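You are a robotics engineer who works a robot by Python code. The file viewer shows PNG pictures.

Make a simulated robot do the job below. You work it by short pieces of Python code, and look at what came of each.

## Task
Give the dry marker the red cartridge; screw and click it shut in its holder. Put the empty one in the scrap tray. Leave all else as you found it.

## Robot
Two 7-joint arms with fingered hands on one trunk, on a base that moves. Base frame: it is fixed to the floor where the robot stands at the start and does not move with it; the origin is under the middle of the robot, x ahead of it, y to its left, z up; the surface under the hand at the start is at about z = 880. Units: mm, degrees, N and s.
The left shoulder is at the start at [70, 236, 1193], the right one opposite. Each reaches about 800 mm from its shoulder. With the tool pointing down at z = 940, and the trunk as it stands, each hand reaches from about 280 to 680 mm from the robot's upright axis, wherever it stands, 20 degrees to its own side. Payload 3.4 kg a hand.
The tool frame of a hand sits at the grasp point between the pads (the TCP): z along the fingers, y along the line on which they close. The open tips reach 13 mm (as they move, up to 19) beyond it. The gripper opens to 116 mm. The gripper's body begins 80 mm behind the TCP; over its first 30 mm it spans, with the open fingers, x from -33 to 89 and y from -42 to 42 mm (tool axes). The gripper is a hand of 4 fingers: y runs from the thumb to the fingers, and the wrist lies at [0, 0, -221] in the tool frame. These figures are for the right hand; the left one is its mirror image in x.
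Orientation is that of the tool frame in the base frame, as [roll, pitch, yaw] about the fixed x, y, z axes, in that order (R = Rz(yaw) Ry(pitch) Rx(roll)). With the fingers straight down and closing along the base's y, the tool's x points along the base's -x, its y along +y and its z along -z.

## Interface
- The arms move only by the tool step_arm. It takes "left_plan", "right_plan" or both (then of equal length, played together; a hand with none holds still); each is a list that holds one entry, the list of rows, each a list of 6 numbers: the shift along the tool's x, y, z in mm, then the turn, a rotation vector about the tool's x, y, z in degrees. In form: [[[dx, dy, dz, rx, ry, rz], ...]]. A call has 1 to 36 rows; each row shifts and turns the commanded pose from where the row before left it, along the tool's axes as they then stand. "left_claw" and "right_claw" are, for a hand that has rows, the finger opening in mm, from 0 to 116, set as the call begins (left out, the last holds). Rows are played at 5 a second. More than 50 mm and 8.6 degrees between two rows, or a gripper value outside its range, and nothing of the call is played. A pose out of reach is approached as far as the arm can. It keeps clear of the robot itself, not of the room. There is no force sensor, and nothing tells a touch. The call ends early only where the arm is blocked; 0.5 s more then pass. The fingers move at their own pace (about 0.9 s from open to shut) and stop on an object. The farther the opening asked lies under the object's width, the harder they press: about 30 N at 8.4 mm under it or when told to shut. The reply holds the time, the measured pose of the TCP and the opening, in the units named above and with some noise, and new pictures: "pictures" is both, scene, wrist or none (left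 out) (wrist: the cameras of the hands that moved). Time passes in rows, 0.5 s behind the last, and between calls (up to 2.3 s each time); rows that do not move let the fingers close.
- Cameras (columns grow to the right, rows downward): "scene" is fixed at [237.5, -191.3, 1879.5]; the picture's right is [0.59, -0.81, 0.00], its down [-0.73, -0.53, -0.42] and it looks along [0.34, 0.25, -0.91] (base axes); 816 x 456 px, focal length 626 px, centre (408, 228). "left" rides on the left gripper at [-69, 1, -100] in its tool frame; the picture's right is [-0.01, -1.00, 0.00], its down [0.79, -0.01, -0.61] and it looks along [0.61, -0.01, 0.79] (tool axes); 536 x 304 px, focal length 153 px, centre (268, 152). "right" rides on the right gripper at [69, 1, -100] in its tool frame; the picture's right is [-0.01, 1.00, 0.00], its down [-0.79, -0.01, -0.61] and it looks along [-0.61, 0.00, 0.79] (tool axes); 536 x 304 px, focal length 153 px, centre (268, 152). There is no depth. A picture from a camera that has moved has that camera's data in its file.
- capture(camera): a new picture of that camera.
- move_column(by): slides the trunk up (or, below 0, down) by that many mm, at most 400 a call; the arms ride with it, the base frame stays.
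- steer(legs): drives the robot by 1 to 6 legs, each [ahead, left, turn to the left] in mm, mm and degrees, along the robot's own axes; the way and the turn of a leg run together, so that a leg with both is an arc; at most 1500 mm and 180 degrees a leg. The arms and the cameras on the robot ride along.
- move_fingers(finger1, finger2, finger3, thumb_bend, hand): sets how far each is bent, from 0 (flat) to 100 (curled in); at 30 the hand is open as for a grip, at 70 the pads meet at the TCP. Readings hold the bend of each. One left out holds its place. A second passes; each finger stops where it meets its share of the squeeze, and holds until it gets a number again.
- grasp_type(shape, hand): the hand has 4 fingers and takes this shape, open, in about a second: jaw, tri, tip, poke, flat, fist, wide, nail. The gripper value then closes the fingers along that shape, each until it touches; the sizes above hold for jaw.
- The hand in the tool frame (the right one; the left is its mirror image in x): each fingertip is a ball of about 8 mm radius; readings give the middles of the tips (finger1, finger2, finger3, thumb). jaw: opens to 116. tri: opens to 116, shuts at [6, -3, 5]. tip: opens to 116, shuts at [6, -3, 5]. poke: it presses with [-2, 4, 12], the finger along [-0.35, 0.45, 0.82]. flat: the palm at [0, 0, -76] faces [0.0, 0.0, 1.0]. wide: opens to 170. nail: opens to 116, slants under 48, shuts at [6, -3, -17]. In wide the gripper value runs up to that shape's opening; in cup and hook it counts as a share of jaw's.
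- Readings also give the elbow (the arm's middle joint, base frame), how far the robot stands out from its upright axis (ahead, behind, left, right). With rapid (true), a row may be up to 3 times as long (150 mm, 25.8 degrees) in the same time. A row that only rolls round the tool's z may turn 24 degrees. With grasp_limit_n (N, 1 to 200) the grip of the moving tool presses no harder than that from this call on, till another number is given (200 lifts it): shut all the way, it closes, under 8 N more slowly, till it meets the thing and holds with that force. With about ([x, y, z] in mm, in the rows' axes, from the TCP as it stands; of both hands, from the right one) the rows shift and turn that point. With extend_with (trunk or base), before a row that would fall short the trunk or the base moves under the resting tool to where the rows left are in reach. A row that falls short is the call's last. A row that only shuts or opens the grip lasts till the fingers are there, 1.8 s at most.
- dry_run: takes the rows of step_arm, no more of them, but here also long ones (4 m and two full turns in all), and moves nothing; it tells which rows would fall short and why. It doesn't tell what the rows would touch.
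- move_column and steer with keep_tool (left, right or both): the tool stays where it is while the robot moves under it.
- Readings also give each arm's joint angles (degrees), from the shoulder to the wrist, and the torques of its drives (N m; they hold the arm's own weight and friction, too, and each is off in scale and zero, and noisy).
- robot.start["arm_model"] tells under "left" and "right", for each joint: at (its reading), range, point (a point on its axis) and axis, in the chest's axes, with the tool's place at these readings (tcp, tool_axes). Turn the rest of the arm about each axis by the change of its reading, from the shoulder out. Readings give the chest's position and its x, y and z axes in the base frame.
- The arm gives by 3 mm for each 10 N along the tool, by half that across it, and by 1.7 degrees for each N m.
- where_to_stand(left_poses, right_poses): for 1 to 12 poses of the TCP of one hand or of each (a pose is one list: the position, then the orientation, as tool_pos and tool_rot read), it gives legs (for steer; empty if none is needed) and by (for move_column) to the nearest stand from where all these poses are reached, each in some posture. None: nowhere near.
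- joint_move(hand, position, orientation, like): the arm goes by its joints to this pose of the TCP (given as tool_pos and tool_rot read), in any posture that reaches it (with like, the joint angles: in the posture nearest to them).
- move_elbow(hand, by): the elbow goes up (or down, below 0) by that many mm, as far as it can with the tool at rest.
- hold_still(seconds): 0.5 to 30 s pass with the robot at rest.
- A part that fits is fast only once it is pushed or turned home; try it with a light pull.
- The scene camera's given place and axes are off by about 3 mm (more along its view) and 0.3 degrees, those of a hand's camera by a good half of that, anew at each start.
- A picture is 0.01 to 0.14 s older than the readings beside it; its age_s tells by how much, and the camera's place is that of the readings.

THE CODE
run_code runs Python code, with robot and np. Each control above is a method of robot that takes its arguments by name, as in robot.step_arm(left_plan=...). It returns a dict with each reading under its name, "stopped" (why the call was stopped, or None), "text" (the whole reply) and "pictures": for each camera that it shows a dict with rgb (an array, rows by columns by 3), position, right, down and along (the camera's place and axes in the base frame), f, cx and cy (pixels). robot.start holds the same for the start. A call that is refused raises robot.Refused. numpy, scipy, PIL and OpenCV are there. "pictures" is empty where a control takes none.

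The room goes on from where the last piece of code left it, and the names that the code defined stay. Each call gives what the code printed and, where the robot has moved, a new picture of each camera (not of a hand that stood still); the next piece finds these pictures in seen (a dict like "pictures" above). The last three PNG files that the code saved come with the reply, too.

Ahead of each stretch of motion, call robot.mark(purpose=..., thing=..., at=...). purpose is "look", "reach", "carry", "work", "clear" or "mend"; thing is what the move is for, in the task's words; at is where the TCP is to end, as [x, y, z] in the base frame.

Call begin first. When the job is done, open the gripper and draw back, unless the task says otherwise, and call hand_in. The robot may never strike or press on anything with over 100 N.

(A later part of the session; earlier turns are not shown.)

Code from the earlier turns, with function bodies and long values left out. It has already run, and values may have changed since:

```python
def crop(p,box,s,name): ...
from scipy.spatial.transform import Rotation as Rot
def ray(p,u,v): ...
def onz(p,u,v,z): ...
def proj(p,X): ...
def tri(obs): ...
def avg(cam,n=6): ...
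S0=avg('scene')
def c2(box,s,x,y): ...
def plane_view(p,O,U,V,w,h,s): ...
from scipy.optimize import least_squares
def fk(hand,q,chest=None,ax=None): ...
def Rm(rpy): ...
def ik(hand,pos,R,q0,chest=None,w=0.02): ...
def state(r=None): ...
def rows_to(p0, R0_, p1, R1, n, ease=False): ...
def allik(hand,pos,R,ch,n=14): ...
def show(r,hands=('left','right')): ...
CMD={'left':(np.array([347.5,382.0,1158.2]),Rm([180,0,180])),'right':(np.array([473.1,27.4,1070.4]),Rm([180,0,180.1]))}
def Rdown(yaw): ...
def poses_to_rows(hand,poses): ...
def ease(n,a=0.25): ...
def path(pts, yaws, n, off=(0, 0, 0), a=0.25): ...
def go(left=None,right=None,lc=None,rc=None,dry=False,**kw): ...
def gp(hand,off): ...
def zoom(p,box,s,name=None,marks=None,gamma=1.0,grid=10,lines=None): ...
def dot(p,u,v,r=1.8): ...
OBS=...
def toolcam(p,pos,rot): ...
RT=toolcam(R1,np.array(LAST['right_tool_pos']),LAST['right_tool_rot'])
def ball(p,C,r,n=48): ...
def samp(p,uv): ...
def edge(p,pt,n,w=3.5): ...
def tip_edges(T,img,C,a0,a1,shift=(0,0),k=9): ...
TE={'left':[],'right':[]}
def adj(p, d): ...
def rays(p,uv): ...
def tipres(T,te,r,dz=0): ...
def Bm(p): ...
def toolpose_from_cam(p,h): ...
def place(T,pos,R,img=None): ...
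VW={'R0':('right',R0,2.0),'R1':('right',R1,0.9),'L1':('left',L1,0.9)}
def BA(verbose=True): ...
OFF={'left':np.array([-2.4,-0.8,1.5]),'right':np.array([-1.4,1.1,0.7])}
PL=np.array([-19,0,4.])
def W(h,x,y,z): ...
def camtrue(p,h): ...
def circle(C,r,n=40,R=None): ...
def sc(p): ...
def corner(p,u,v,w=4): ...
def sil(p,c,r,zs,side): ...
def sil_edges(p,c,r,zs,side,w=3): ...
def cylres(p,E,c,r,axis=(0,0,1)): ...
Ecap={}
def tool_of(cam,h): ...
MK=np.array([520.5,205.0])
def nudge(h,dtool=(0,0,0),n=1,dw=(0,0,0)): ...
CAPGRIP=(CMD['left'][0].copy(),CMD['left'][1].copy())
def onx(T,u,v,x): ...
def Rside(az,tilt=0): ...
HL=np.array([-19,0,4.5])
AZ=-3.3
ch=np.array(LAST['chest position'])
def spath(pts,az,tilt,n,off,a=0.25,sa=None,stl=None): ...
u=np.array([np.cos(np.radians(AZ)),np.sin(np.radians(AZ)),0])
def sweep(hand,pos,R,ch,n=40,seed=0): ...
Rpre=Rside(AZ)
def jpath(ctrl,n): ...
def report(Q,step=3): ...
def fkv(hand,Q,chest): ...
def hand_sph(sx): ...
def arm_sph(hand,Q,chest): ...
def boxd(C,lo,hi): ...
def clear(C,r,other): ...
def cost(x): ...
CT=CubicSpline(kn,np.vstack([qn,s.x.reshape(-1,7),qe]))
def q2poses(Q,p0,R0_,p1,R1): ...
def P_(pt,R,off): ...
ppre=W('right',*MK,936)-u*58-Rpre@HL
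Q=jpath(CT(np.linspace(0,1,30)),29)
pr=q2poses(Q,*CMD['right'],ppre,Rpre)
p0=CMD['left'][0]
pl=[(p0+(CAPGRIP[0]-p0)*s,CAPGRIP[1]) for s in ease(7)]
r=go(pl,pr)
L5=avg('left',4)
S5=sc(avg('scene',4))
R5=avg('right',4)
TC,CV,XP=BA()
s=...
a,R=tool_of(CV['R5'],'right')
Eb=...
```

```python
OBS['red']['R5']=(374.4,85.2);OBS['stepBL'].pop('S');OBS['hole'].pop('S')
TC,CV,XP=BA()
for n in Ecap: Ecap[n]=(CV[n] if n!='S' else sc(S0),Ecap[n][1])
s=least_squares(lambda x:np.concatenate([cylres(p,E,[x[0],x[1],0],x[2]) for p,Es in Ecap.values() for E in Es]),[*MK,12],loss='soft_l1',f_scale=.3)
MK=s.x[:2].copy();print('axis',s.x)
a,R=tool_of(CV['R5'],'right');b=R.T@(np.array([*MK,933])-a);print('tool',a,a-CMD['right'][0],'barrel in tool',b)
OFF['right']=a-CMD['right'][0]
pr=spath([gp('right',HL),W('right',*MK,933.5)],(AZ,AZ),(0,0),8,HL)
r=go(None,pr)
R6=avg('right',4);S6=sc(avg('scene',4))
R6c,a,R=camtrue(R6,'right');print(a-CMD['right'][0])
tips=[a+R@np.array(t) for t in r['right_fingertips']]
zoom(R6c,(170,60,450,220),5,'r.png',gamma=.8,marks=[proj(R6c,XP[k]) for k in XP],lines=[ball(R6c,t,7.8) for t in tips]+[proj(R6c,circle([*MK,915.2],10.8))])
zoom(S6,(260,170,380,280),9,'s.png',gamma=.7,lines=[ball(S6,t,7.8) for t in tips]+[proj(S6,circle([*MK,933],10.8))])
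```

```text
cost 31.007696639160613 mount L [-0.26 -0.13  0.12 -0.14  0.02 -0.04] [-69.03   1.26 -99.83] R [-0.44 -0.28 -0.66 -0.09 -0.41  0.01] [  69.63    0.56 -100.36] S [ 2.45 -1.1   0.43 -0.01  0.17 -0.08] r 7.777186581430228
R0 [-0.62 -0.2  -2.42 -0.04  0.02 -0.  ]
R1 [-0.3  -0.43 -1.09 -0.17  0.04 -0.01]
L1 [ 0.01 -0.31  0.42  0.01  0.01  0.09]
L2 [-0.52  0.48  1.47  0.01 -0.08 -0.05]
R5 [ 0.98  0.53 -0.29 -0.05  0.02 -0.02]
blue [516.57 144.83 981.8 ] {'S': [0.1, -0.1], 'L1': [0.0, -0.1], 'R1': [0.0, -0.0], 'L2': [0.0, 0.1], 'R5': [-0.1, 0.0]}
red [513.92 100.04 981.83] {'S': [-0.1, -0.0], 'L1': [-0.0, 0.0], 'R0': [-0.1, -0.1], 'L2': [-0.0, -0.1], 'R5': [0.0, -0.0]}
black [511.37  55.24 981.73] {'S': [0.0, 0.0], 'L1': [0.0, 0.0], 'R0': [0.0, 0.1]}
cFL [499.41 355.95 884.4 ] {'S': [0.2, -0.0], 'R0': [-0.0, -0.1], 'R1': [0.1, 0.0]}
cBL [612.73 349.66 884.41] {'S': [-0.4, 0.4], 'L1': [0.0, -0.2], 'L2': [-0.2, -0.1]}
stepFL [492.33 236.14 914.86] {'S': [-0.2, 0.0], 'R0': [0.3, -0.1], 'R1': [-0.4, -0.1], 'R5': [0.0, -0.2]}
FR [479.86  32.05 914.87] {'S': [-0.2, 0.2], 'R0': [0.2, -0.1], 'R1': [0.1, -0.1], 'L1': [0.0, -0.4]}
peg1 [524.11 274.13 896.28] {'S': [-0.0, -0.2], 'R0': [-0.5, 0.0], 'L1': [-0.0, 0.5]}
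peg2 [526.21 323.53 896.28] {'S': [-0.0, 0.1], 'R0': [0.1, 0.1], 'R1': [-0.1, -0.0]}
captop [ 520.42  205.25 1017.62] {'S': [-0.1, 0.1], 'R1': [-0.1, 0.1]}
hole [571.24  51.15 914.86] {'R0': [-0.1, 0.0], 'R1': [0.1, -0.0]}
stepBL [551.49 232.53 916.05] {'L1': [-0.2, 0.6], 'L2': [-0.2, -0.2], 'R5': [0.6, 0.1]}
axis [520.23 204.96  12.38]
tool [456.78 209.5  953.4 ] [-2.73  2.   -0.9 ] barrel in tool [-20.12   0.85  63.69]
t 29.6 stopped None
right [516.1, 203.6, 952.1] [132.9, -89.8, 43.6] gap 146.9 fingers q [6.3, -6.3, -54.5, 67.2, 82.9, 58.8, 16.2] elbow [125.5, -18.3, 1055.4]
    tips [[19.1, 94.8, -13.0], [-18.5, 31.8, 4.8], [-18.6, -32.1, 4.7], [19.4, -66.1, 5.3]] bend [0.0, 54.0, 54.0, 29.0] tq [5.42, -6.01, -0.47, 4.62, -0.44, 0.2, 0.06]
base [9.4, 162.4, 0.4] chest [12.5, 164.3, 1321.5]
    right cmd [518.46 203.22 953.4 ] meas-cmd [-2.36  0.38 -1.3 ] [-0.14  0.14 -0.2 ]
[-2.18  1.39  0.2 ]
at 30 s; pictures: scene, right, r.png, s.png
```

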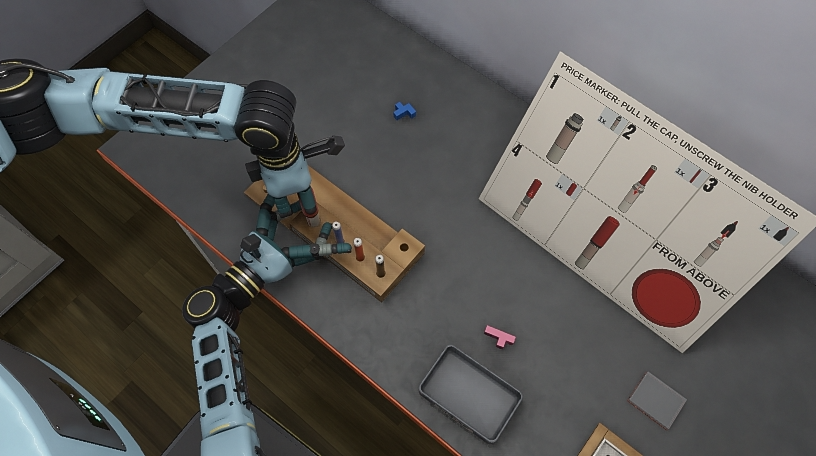

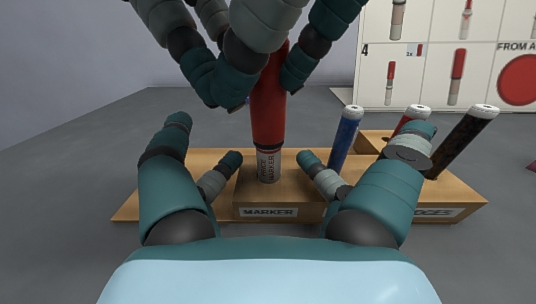

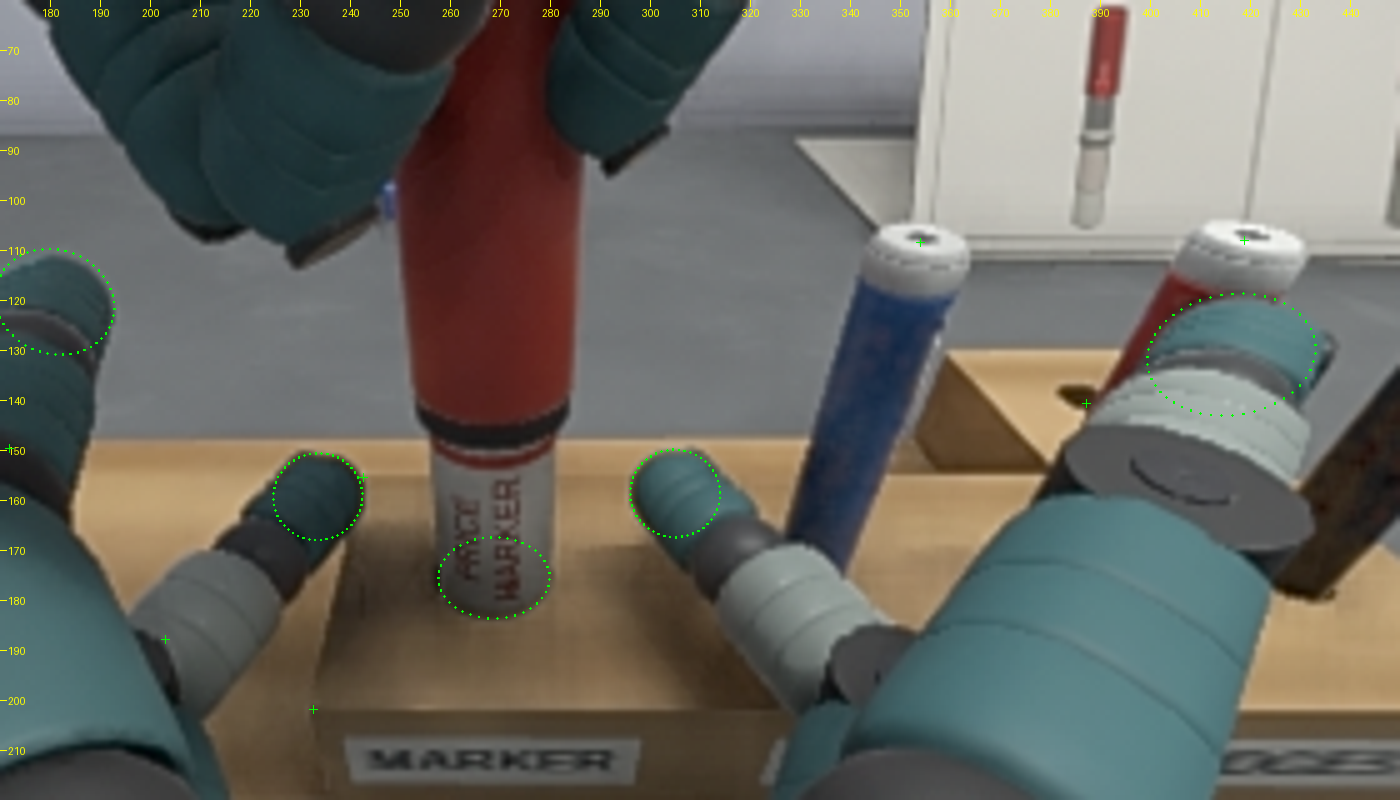

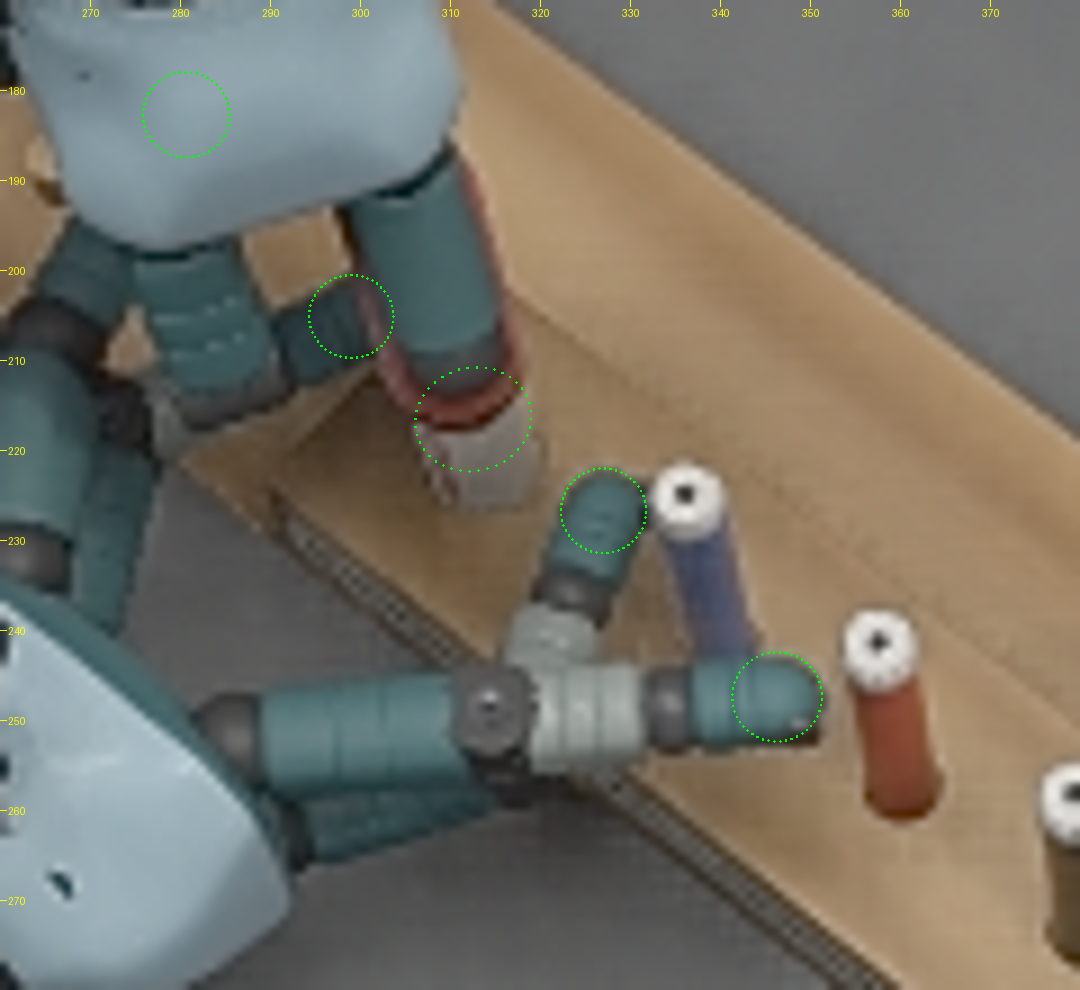

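```python
HOLD=(CMD['right'][0].copy(),CMD['right'][1].copy())
robot.mark(purpose='work',thing="hold the marker's barrel",at=[516,205,952])
r=robot.move_fingers(finger2=72,finger3=72,hand='right');show(r)
R7=avg('right',3)
zoom(R7,(170,60,450,220),5,'r.png',gamma=.8)
```

```text
t 30.7 stopped None
left [506.5, 217.1, 1006.8] [-179.7, -0.2, 145.3] gap 14.7 tri q [71.0, 19.8, -80.8, 82.2, 72.2, -90.0, 116.1] elbow [329.6, 468.4, 1237.5]
    tips [[-18.6, 16.0, 4.1], [19.2, 4.8, 4.5], [18.6, -5.0, 3.6], [-18.4, -17.8, 3.3]] bend [65.0, 72.0, 72.0, 62.0] tq [12.46, -0.09, 6.71, 1.38, 0.2, -0.07, -0.05]
right [516.3, 203.7, 952.4] [135.4, -89.8, 41.3] gap 146.9 fingers q [6.4, -6.3, -54.4, 67.3, 82.9, 58.8, 16.2] elbow [125.5, -18.3, 1055.4]
    tips [[19.1, 94.8, -13.0], [-19.3, 14.6, 6.0], [-18.8, -16.1, 5.6], [19.4, -66.1, 5.3]] bend [0.0, 65.0, 64.0, 29.0] tq [5.36, -6.07, -0.04, 4.38, -0.53, 0.31, 0.06]
base [9.4, 162.4, 0.4] chest [12.5, 164.4, 1321.5]
at 31 s; pictures: scene, r.png
```

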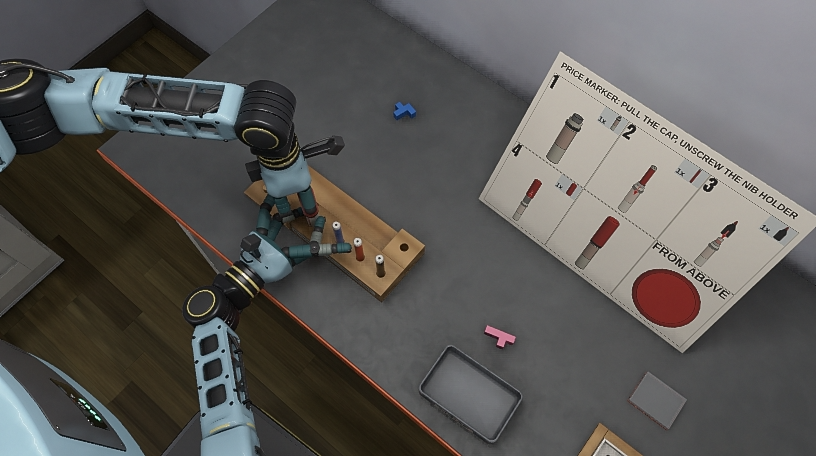

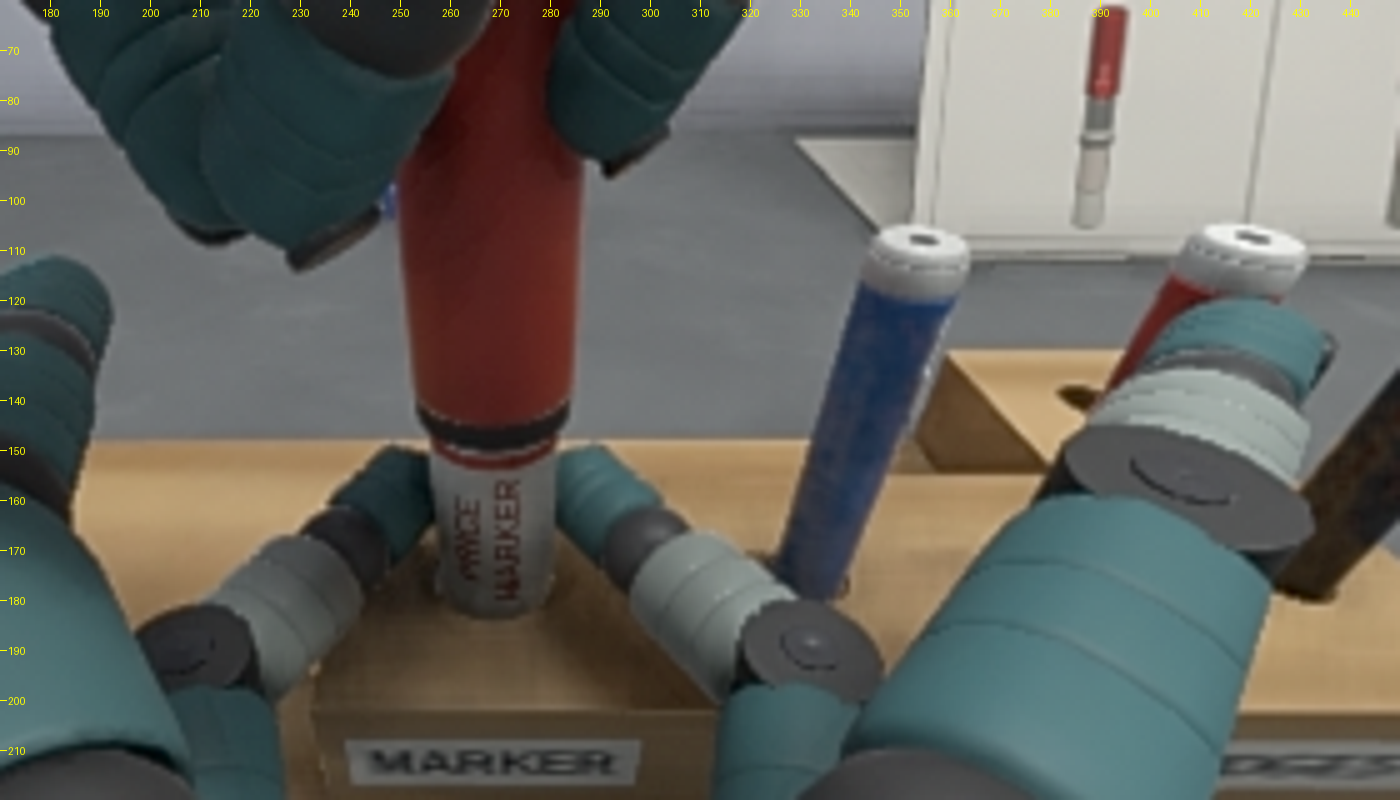

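```python
robot.mark(purpose='work',thing="pull the marker's cap off",at=[506,216,1068])
r=go(nudge('left',dw=(0,0,21),n=7));show(r,['right'])
R8=avg('right',3);L8=avg('left',3)
zoom(R8,(170,20,450,220),5,'r.png',gamma=.8);zoom(L8,(190,60,350,200),6,'l.png',gamma=.7)
```

```text
t 32.7 stopped None
left [505.4, 215.4, 1027.7] [-179.7, -0.4, 145.4] gap 14.6 tri q [72.5, 19.9, -79.5, 83.3, 73.4, -92.4, 116.7] elbow [332.6, 466.9, 1246.1]
    tips [[-18.6, 16.0, 4.1], [19.2, 4.8, 4.5], [18.6, -5.0, 3.6], [-18.5, -17.9, 3.6]] bend [65.0, 72.0, 72.0, 62.0] tq [16.03, -0.05, 9.12, 2.07, 0.05, 0.09, -0.1]
base [9.4, 162.4, 0.4] chest [13.5, 164.4, 1321.0]
    left cmd [ 507.08  215.11 1026.5 ] meas-cmd [-1.68  0.29  1.2 ] [-0.02  0.5   0.4 ]
t 32.7 stopped None
right [518.7, 202.7, 955.0] [39.1, -89.7, 137.5] gap 146.9 fingers q [6.6, -6.4, -54.4, 67.1, 82.8, 58.9, 16.4] elbow [130.3, -17.2, 1056.7]
    tips [[19.1, 94.8, -13.0], [-18.6, 14.6, 6.3], [-19.3, -15.2, 5.9], [19.4, -66.1, 5.3]] bend [0.0, 65.0, 65.0, 29.0] tq [2.18, -5.43, -1.44, 1.77, 0.42, -0.39, 0.09]
base [9.4, 162.4, 0.4] chest [13.5, 164.4, 1321.0]
at 33 s; pictures: scene, right, left, r.png, l.png
```

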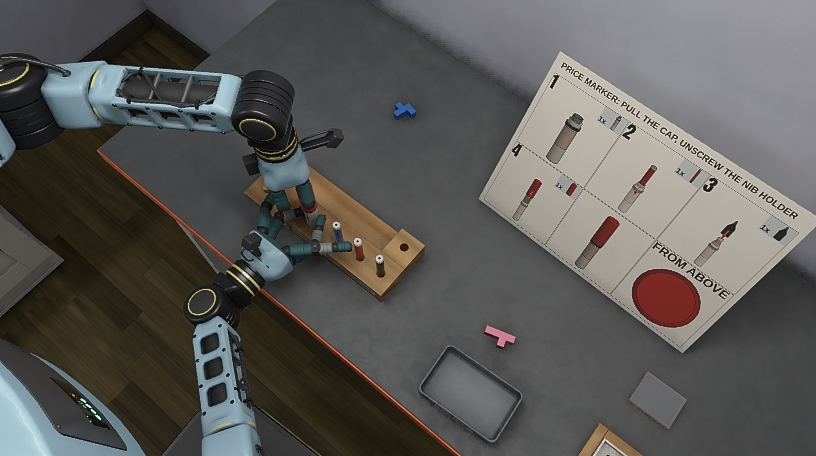

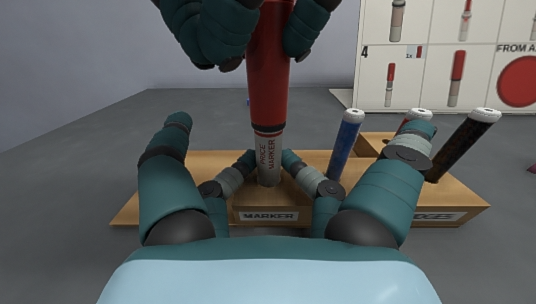

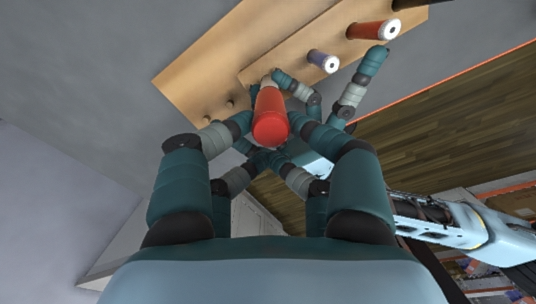

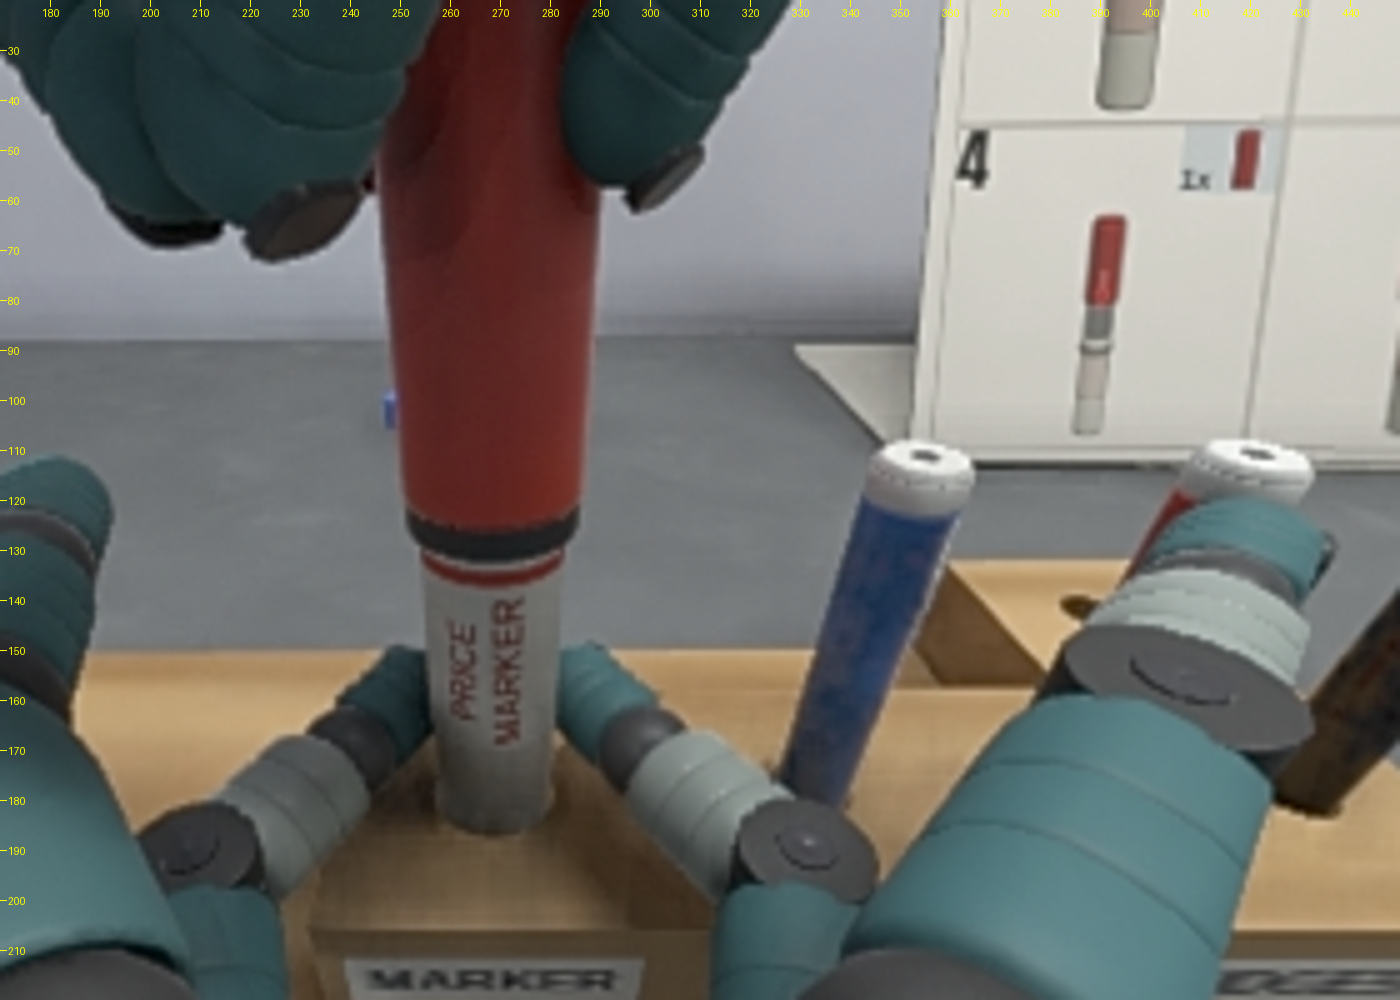

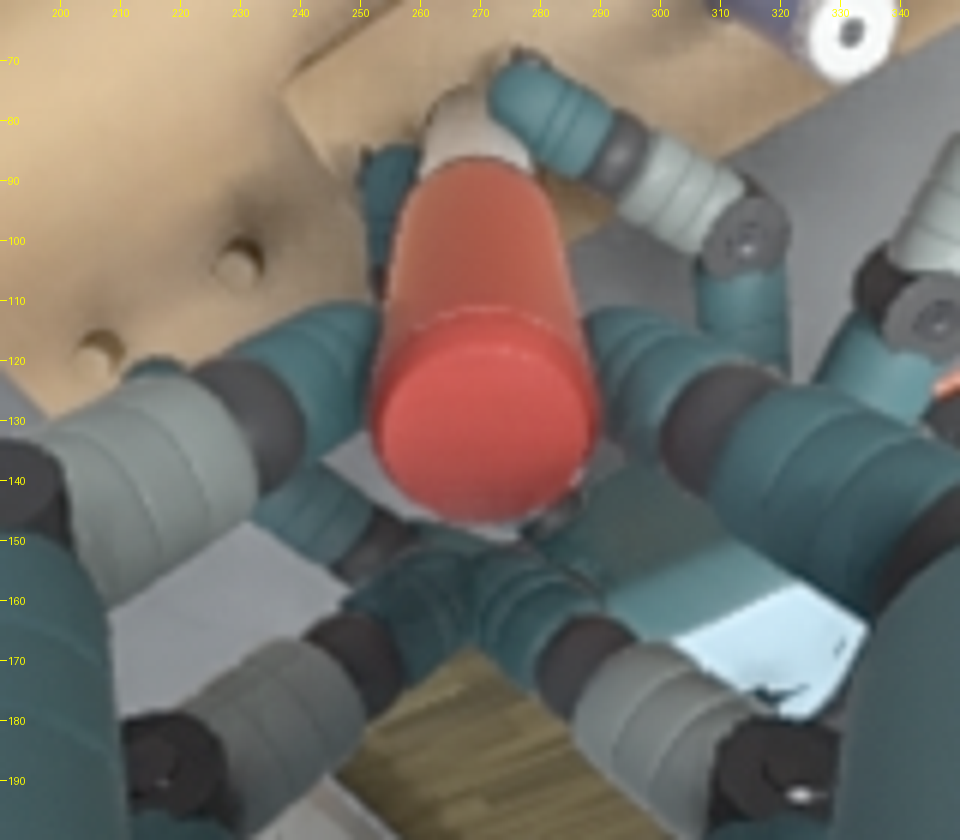

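```python
def jac(hand,q,off):
    q=np.array(q,float);Q=np.vstack([q]+[q+np.eye(7)[i]*.01 for i in range(7)]);p,R,_=fkv(hand,Q,ch);x=p+R@np.array(off,float)
    Jv=(x[1:]-x[0]).T/np.radians(.01)/1000;Jw=np.array([Rot.from_matrix(R[i+1]@R[0].T).as_rotvec() for i in range(7)]).T/np.radians(.01)
    return np.vstack([Jv,Jw])
for h,q,off,t0,t1 in[('left',[72.5,19.9,-79.5,83.3,73.4,-92.4,116.7],PL,[12.81,0.19,7.24,1.01,0.34,-0.1,-0.12],[16.03,-0.05,9.12,2.07,0.05,0.09,-0.1]),('right',[6.6,-6.4,-54.4,67.1,82.8,58.9,16.4],HL,[5.39,-6.04,-0.25,4.5,-0.48,0.25,0.06],[2.18,-5.43,-1.44,1.77,0.42,-0.39,0.09])]:
    J=jac(h,q,off);dt=np.array(t1)-t0;print(h,'Jz',J[2],'dt',dt,'F',np.linalg.lstsq(J[:3].T,dt,rcond=None)[0])
def pnp(img,h,obs,sp=1.2,sr=.15):
    a0,R0_=toolpose_from_cam(img,h)
    def cam(d): return place(TC[h],a0+d[:3],Rot.from_rotvec(np.radians(d[3:])).as_matrix()@R0_,img)
    s=least_squares(lambda d:np.r_[np.concatenate([(proj(cam(d),XP[k])-uv)/.3 for k,uv in obs.items()]),d[:3]/sp,d[3:]/sr],np.zeros(6),loss='soft_l1',f_scale=2)
    c=cam(s.x);print('pnp',s.x,{k:(proj(c,XP[k])-uv).round(1).tolist() for k,uv in obs.items()});return (c,*tool_of(c,h))
def autoobs(img,h,keys=('blue','red','black'),r=None):
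    c,_,_=camtrue(img,h);o={}
    for k in keys:
        uv=proj(c,XP[k]);dist=(XP[k]-c['position'])@c['along']
        if 6<uv[0]<530 and 6<uv[1]<298: o[k]=dot(img,*uv,r or max(1.8,3.2*153/dist))
    return o
for img,v in((R7,150.2),(R8,132.6)):
    c,a,R=pnp(img,'right',autoobs(img,'right',r=2.4));print(a,a-CMD['right'][0],'ring bottom',onx(c,268,v,MK[0]-12))
for img in(L5,L8):
    c,a,R=pnp(img,'left',autoobs(img,'left',('blue','red')));print(a,a-CAPGRIP[0])
```

```text
left Jz [ 0.44 -0.06  0.33  0.09 -0.01  0.02 -0.  ] dt [ 3.22 -0.24  1.88  1.06 -0.29  0.19  0.02] F [-0.31  0.31  7.12]
right Jz [ 0.44 -0.27 -0.02  0.41 -0.19  0.06  0.  ] dt [-3.21  0.61 -1.19 -2.73  0.9  -0.64  0.03] F [-1.39  2.26 -6.32]
pnp [ 0.62 -0.3  -0.96  0.06  0.    0.04] {'blue': [0.1, 0.0], 'red': [0.0, -0.1], 'black': [-0.1, 0.1]}
[517.19 204.4  952.93] [-1.27  1.17 -0.47] ring bottom [508.23 205.77 954.52]
pnp [-1.05  2.02  1.57 -0.4   0.01  0.03] {'blue': [-0.7, 3.4], 'red': [0.9, -0.9], 'black': [-0.1, -0.1]}
[516.99 205.91 957.59] [-1.47  2.69  4.19] ring bottom [508.23 207.21 974.03]
pnp [ 0.34 -0.01  0.29 -0.01 -0.    0.03] {'blue': [-0.0, 0.1], 'red': [0.0, -0.1]}
[ 505.6   216.36 1006.71] [-1.48  1.26  1.21]
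pnp [-0.69  0.13 -0.13  0.01  0.01 -0.03] {'blue': [0.0, -0.1], 'red': [-0.0, 0.1]}
[ 505.5   215.67 1025.93] [-1.58  0.57 20.43]
at 33 s; pictures: none, as the robot has not moved
```

```python
robot.mark(purpose='mend',thing="firmer hold on the marker's barrel",at=[517,205,954])
r=robot.move_fingers(finger2=92,finger3=92,hand='right');show(r);print(r['text'])
R9=avg('right',3);L9=avg('left',3)
zoom(R9,(200,110,360,220),8,'r.png',gamma=.8);zoom(L9,(230,55,340,130),10,'l.png',gamma=.7)
```

```text
t 33.6 stopped None
left [505.4, 215.5, 1028.0] [-179.7, -0.4, 145.4] gap 14.6 tri q [72.5, 20.0, -79.4, 83.4, 73.4, -92.5, 116.8] elbow [332.6, 466.9, 1246.1]
    tips [[-18.6, 16.0, 4.1], [19.2, 4.8, 4.5], [18.6, -5.0, 3.6], [-18.5, -17.9, 3.6]] bend [65.0, 72.0, 72.0, 62.0] tq [15.21, -0.32, 8.85, 1.53, -0.04, 0.16, -0.05]
right [518.8, 202.5, 954.7] [40.9, -89.9, 135.7] gap 146.9 fingers q [6.6, -6.4, -54.4, 67.0, 82.7, 58.9, 16.4] elbow [130.3, -17.2, 1056.7]
    tips [[19.1, 94.8, -13.0], [-18.6, 14.6, 6.3], [-19.3, -15.2, 5.9], [19.4, -66.1, 5.3]] bend [0.0, 65.0, 65.0, 29.0] tq [2.5, -5.93, -1.0, 2.45, 0.33, -0.33, 0.01]
base [9.4, 162.4, 0.4] chest [13.6, 164.3, 1321.0]
time: 33.6
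left_tool_pos: [505.4, 215.5, 1028.0]
left_tool_rot: [-179.7, -0.4, 145.4]
left_finger_gap: 14.6
left_shape: tri
left_bend: [65.0, 72.0, 72.0, 62.0]
left_fingertips: [[-18.6, 16.0, 4.1], [19.2, 4.8, 4.5], [18.6, -5.0, 3.6], [-18.5, -17.9, 3.6]]
left_joint angles: [72.5, 20.0, -79.4, 83.4, 73.4, -92.5, 116.8]
left_joint torques: [15.21, -0.32, 8.85, 1.53, -0.04, 0.16, -0.05]
left_elbow: [332.6, 466.9, 1246.1]
right_tool_pos: [518.8, 202.5, 954.7]
right_tool_rot: [40.9, -89.9, 135.7]
right_finger_gap: 146.9
right_shape: fingers
right_bend: [0.0, 65.0, 65.0, 29.0]
right_fingertips: [[19.1, 94.8, -13.0], [-18.6, 14.6, 6.3], [-19.3, -15.2, 5.9], [19.4, -66.1, 5.3]]
right_joint angles: [6.6, -6.4, -54.4, 67.0, 82.7, 58.9, 16.4]
right_joint torques: [2.5, -5.93, -1.0, 2.45, 0.33, -0.33, 0.01]
right_elbow: [130.3, -17.2, 1056.7]
trunk travel left (down, up): [-828.0, 112.0]
robot x, y, heading: [9.4, 162.4, 0.4]
stands out: [583.0, 263.0, 372.0, 295.0]
chest position: [13.6, 164.3, 1321.0]
chest axes: [[1.0, 0.0032, -0.0033], [-0.0032, 1.0, -0.0005], [0.0033, 0.0005, 1.0]]
at 34 s; pictures: scene, r.png, l.png
```

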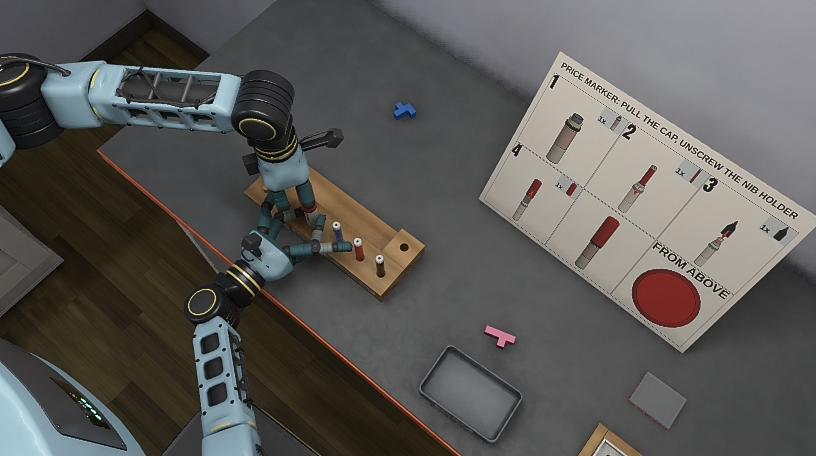

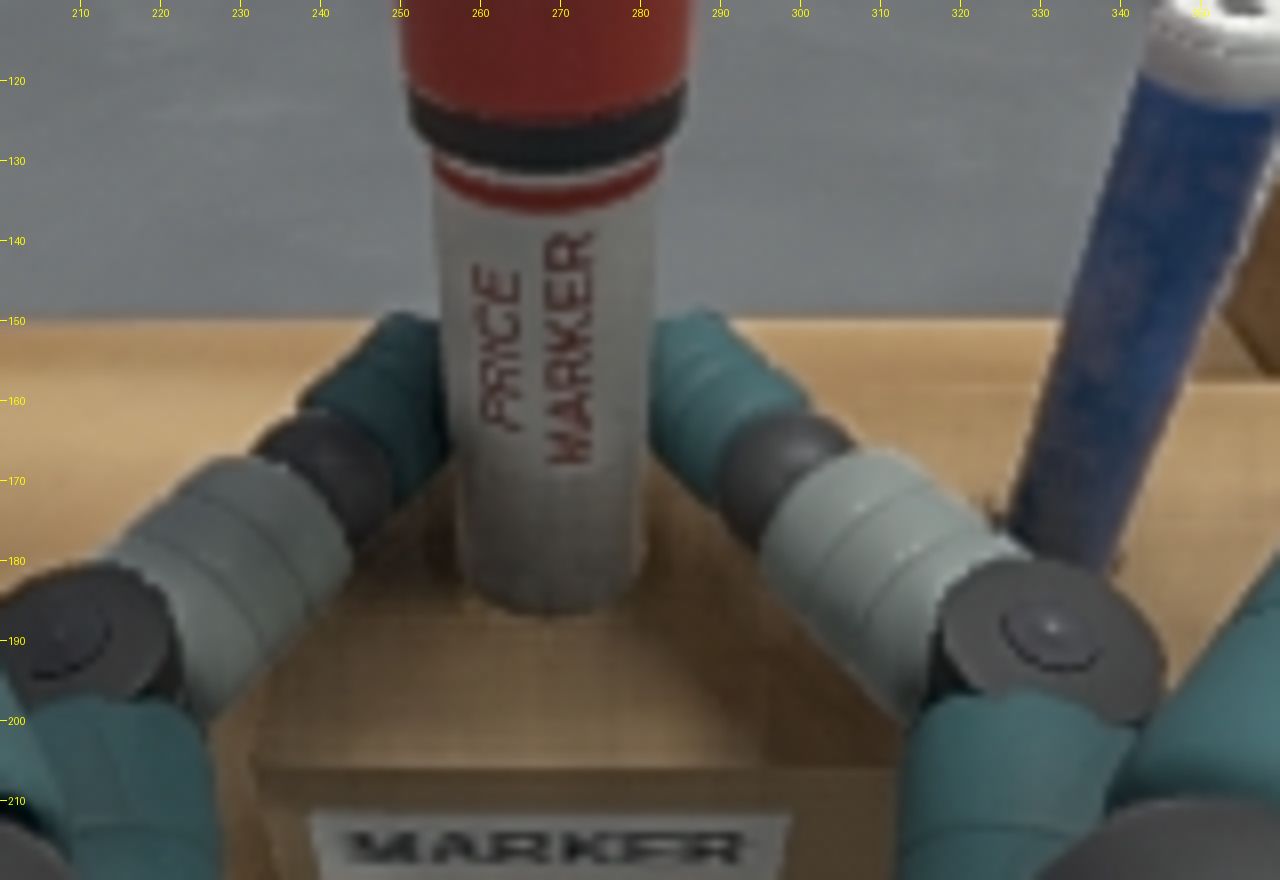

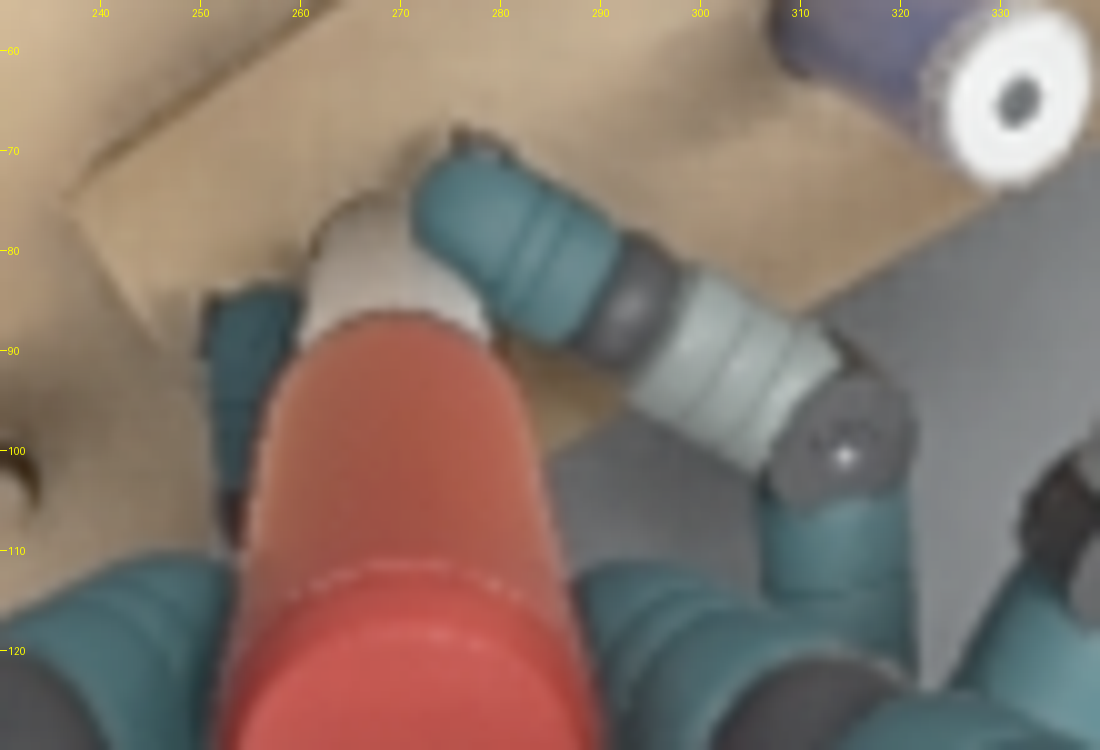

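```python
robot.mark(purpose='mend',thing="four-finger hold on the marker's barrel",at=[516,205,947])
r=robot.move_fingers(finger2=54,finger3=54,hand='right');show(r,['right'])
OFF['right']=np.array([-1.9,1.3,-0.5])
pr=spath([gp('right',HL),W('right',*MK,930.5)-u*33],(AZ,AZ),(0,0),5,HL)
r=go(None,pr)
pr=[pr[-1]]*5+spath([gp('right',HL),W('right',*MK,928.5)-u*0.5],(AZ,AZ),(0,0),6,HL)
r=go(None,pr,rc=46)
R10=avg('right',3);L10=avg('left',3);S10=sc(avg('scene',3))
c,a,R=pnp(R10,'right',autoobs(R10,'right',r=2.0));print(a,a-CMD['right'][0],'barrel in tool',R.T@(np.array([*MK,928.5])-a))
zoom(R10,(170,60,450,220),5,'r.png',gamma=.8,marks=[proj(c,XP[k]) for k in XP]);zoom(S10,(260,170,380,280),9,'s.png',gamma=.7)
```

```text
t 34.5 stopped None
right [517.0, 204.0, 951.8] [135.0, -89.8, 41.6] gap 146.9 fingers q [6.4, -6.4, -54.4, 67.0, 82.9, 58.8, 16.3] elbow [125.9, -18.0, 1057.4]
    tips [[19.1, 94.8, -13.0], [-19.3, 31.0, 5.2], [-18.7, -31.3, 4.7], [19.4, -66.1, 5.3]] bend [0.0, 54.0, 54.0, 29.0] tq [5.49, -6.57, -0.35, 4.24, -0.49, 0.28, 0.01]
base [9.4, 162.4, 0.4] chest [13.0, 163.8, 1320.9]
t 36.0 stopped None
right [482.8, 206.6, 949.3] [135.5, -89.8, 41.4] gap 146.9 fingers q [1.8, -5.2, -56.3, 70.7, 80.7, 61.2, 15.9] elbow [101.8, -25.8, 1052.9]
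    tips [[19.1, 94.8, -13.0], [-19.3, 31.0, 5.2], [-18.9, -31.5, 5.0], [19.4, -66.1, 5.3]] bend [0.0, 54.0, 54.0, 29.0] tq [3.99, -5.92, -0.92, 3.84, -0.58, 0.39, 0.04]
base [9.4, 162.4, 0.4] chest [12.6, 163.7, 1320.9]
    right cmd [484.69 205.82 950.  ] meas-cmd [-1.89  0.78 -0.7 ] [-0.13  0.15  0.2 ]
t 40.2 stopped None
right [515.3, 203.8, 946.6] [127.6, -89.8, 49.0] gap 46.0 wide q [6.2, -7.1, -54.1, 65.3, 81.4, 58.9, 17.8] elbow [126.5, -15.2, 1053.9]
    tips [[19.1, 31.7, 5.3], [-19.0, 30.9, 4.5], [-18.4, -31.1, 3.0], [19.4, -31.4, 4.0]] bend [54.0, 54.0, 54.0, 54.0] tq [5.02, -6.76, -0.23, 4.04, -0.45, 0.14, 0.03]
base [9.4, 162.4, 0.4] chest [12.9, 163.8, 1320.9]
    right cmd [517.14 203.95 948.  ] meas-cmd [-1.84 -0.15 -1.4 ] [-0.15  0.13 -0.1 ]
pnp [ 0.46  0.92 -0.08  0.1  -0.   -0.  ] {'blue': [-0.2, -0.2], 'red': [0.2, -0.0], 'black': [-0.1, 0.2]}
[514.98 205.5  946.48] [-2.16  1.55 -1.52] barrel in tool [-17.97   0.19   5.31]
at 40 s; pictures: scene, right, r.png, s.png
```

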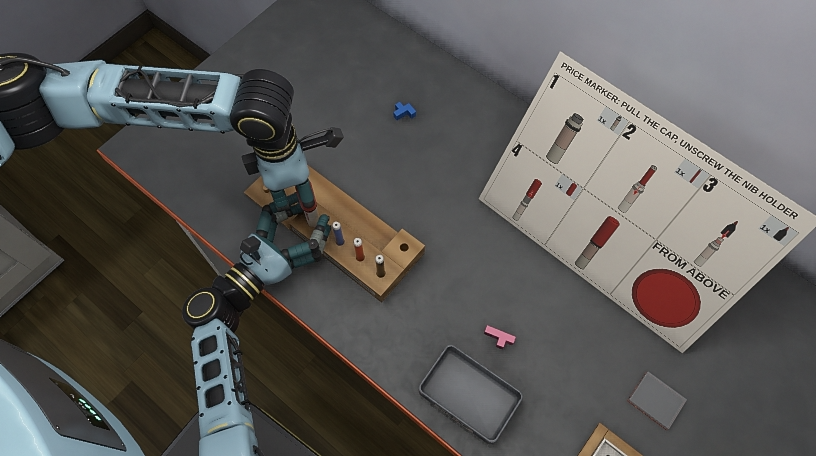

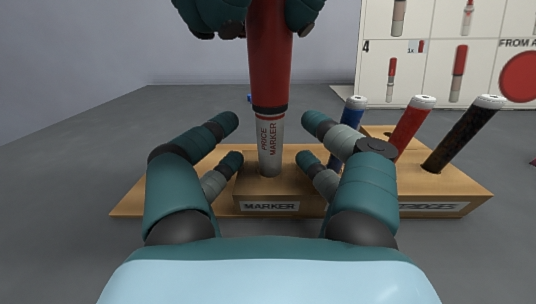

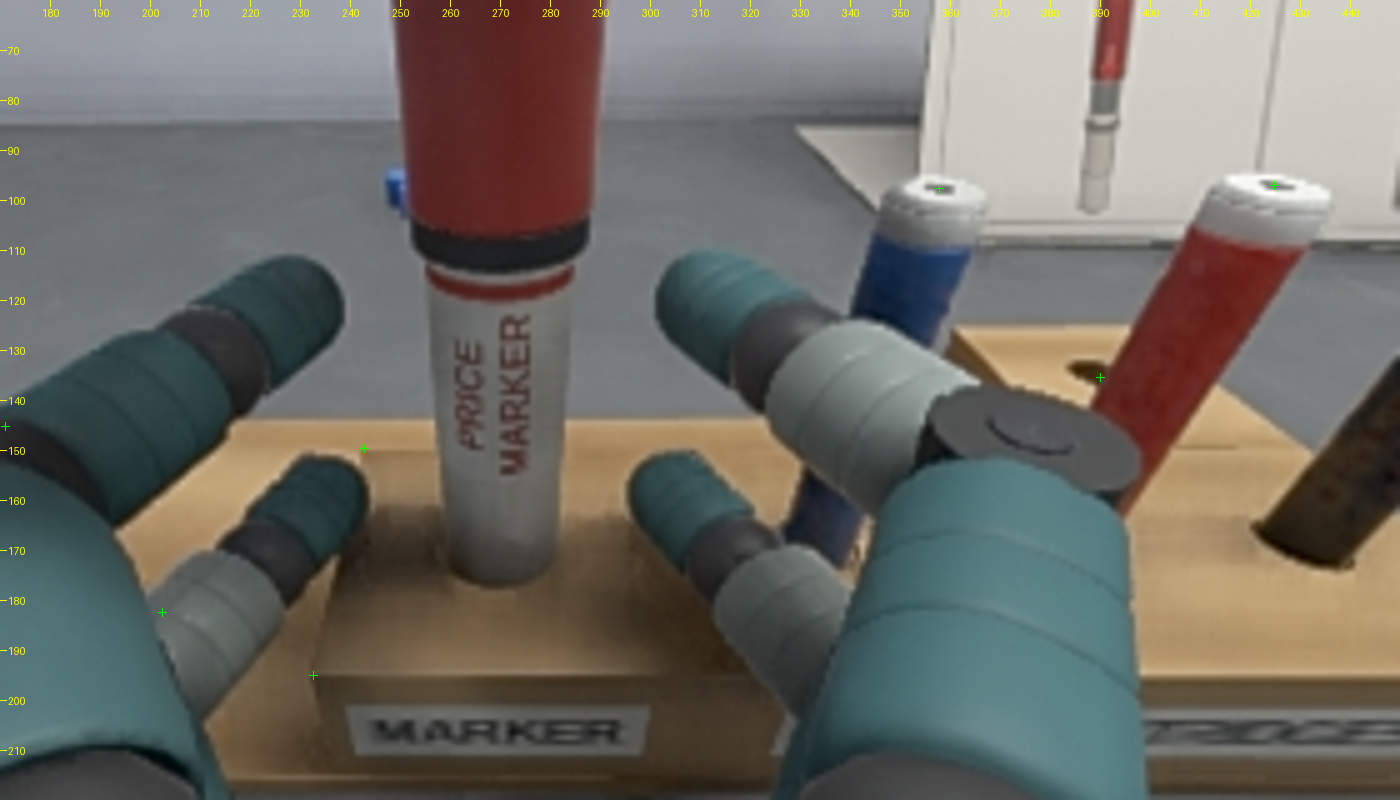

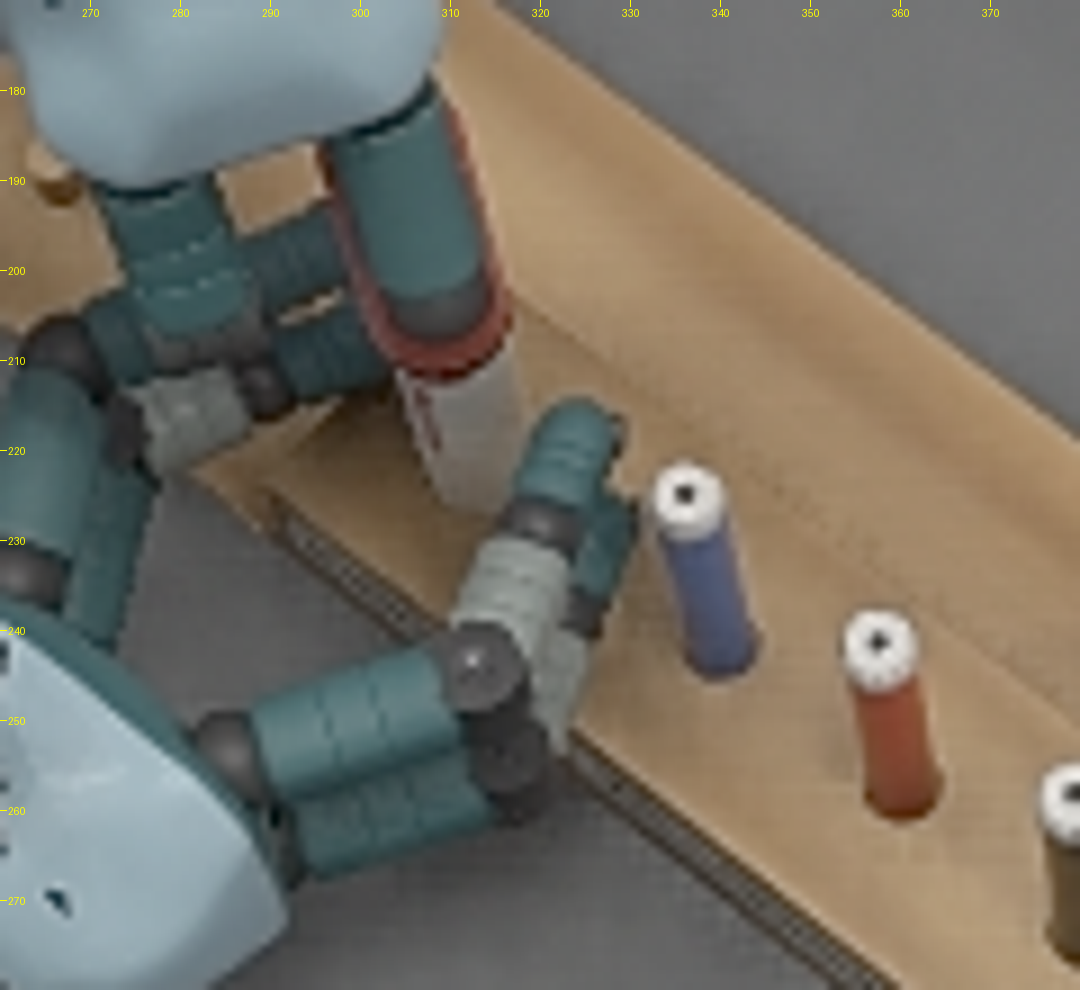

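```python
HOLD4=(CMD['right'][0].copy(),CMD['right'][1].copy())
robot.mark(purpose='work',thing="hold the barrel and pull the marker's cap off",at=[506,216,1085])
r=go(None,[CMD['right']],rc=0);show(r,['left'])
r=go(nudge('left',dw=(0,0,9),n=4));show(r,['right'])
R11=avg('right',3);L11=avg('left',3)
zoom(R11,(170,20,450,220),5,'r.png',gamma=.8);zoom(L11,(190,60,350,200),6,'l.png',gamma=.7)
```

```text
t 42.5 stopped None
right [515.7, 204.0, 947.0] [139.9, -89.8, 37.0] gap 18.5 wide q [6.3, -7.1, -54.0, 65.4, 81.5, 58.7, 17.7] elbow [124.8, -13.9, 1055.8]
    tips [[19.2, 15.1, 4.2], [-18.6, 14.6, 3.7], [-18.4, -15.1, 4.4], [19.6, -14.4, 3.4]] bend [65.0, 66.0, 66.0, 64.0] tq [4.33, -6.54, -1.1, 4.27, -0.47, 0.37, 0.02]
base [9.4, 162.4, 0.4] chest [13.1, 163.8, 1320.9]
    right cmd [517.14 203.95 948.  ] meas-cmd [-1.44  0.05 -1.  ] [-0.12  0.16  0.2 ]
t 42.5 stopped None
left [504.6, 216.2, 1027.5] [-179.7, -0.2, 145.3] gap 14.5 tri q [72.6, 20.1, -79.3, 83.5, 73.4, -92.5, 116.6] elbow [335.8, 468.1, 1243.8]
    tips [[-19.3, 14.8, 4.1], [19.2, 4.8, 4.5], [18.6, -5.0, 3.6], [-18.5, -17.9, 3.6]] bend [65.0, 72.0, 72.0, 62.0] tq [12.93, 0.08, 7.16, 1.13, 0.03, 0.04, -0.01]
base [9.4, 162.4, 0.4] chest [13.1, 163.8, 1320.9]
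t 44.0 stopped None
left [505.4, 216.1, 1037.7] [-179.7, -0.2, 145.4] gap 14.4 tri q [73.2, 20.2, -78.7, 84.1, 74.0, -93.5, 117.0] elbow [335.3, 469.3, 1249.5]
    tips [[-19.3, 14.8, 4.1], [19.2, 4.8, 4.5], [18.6, -5.0, 3.6], [-18.5, -17.9, 3.6]] bend [65.0, 72.0, 72.0, 62.0] tq [12.57, -0.29, 6.9, 0.98, 0.07, -0.05, -0.03]
base [9.4, 162.4, 0.4] chest [13.1, 163.7, 1320.9]
    left cmd [ 507.08  215.11 1035.5 ] meas-cmd [-1.68  0.99  2.2 ] [-0.13  0.34  0.4 ]
t 44.0 stopped None
right [515.5, 203.9, 946.9] [124.7, -89.8, 52.0] gap 18.4 wide q [6.3, -7.1, -54.1, 65.3, 81.4, 58.8, 17.8] elbow [124.8, -13.9, 1055.8]
    tips [[19.2, 15.1, 4.2], [-18.6, 14.6, 3.7], [-18.4, -15.1, 4.4], [19.6, -14.4, 3.4]] bend [65.0, 66.0, 66.0, 64.0] tq [4.53, -6.66, -1.07, 4.26, -0.48, 0.25, 0.02]
base [9.4, 162.4, 0.4] chest [13.1, 163.7, 1320.9]
at 44 s; pictures: scene, right, left, r.png, l.png
```

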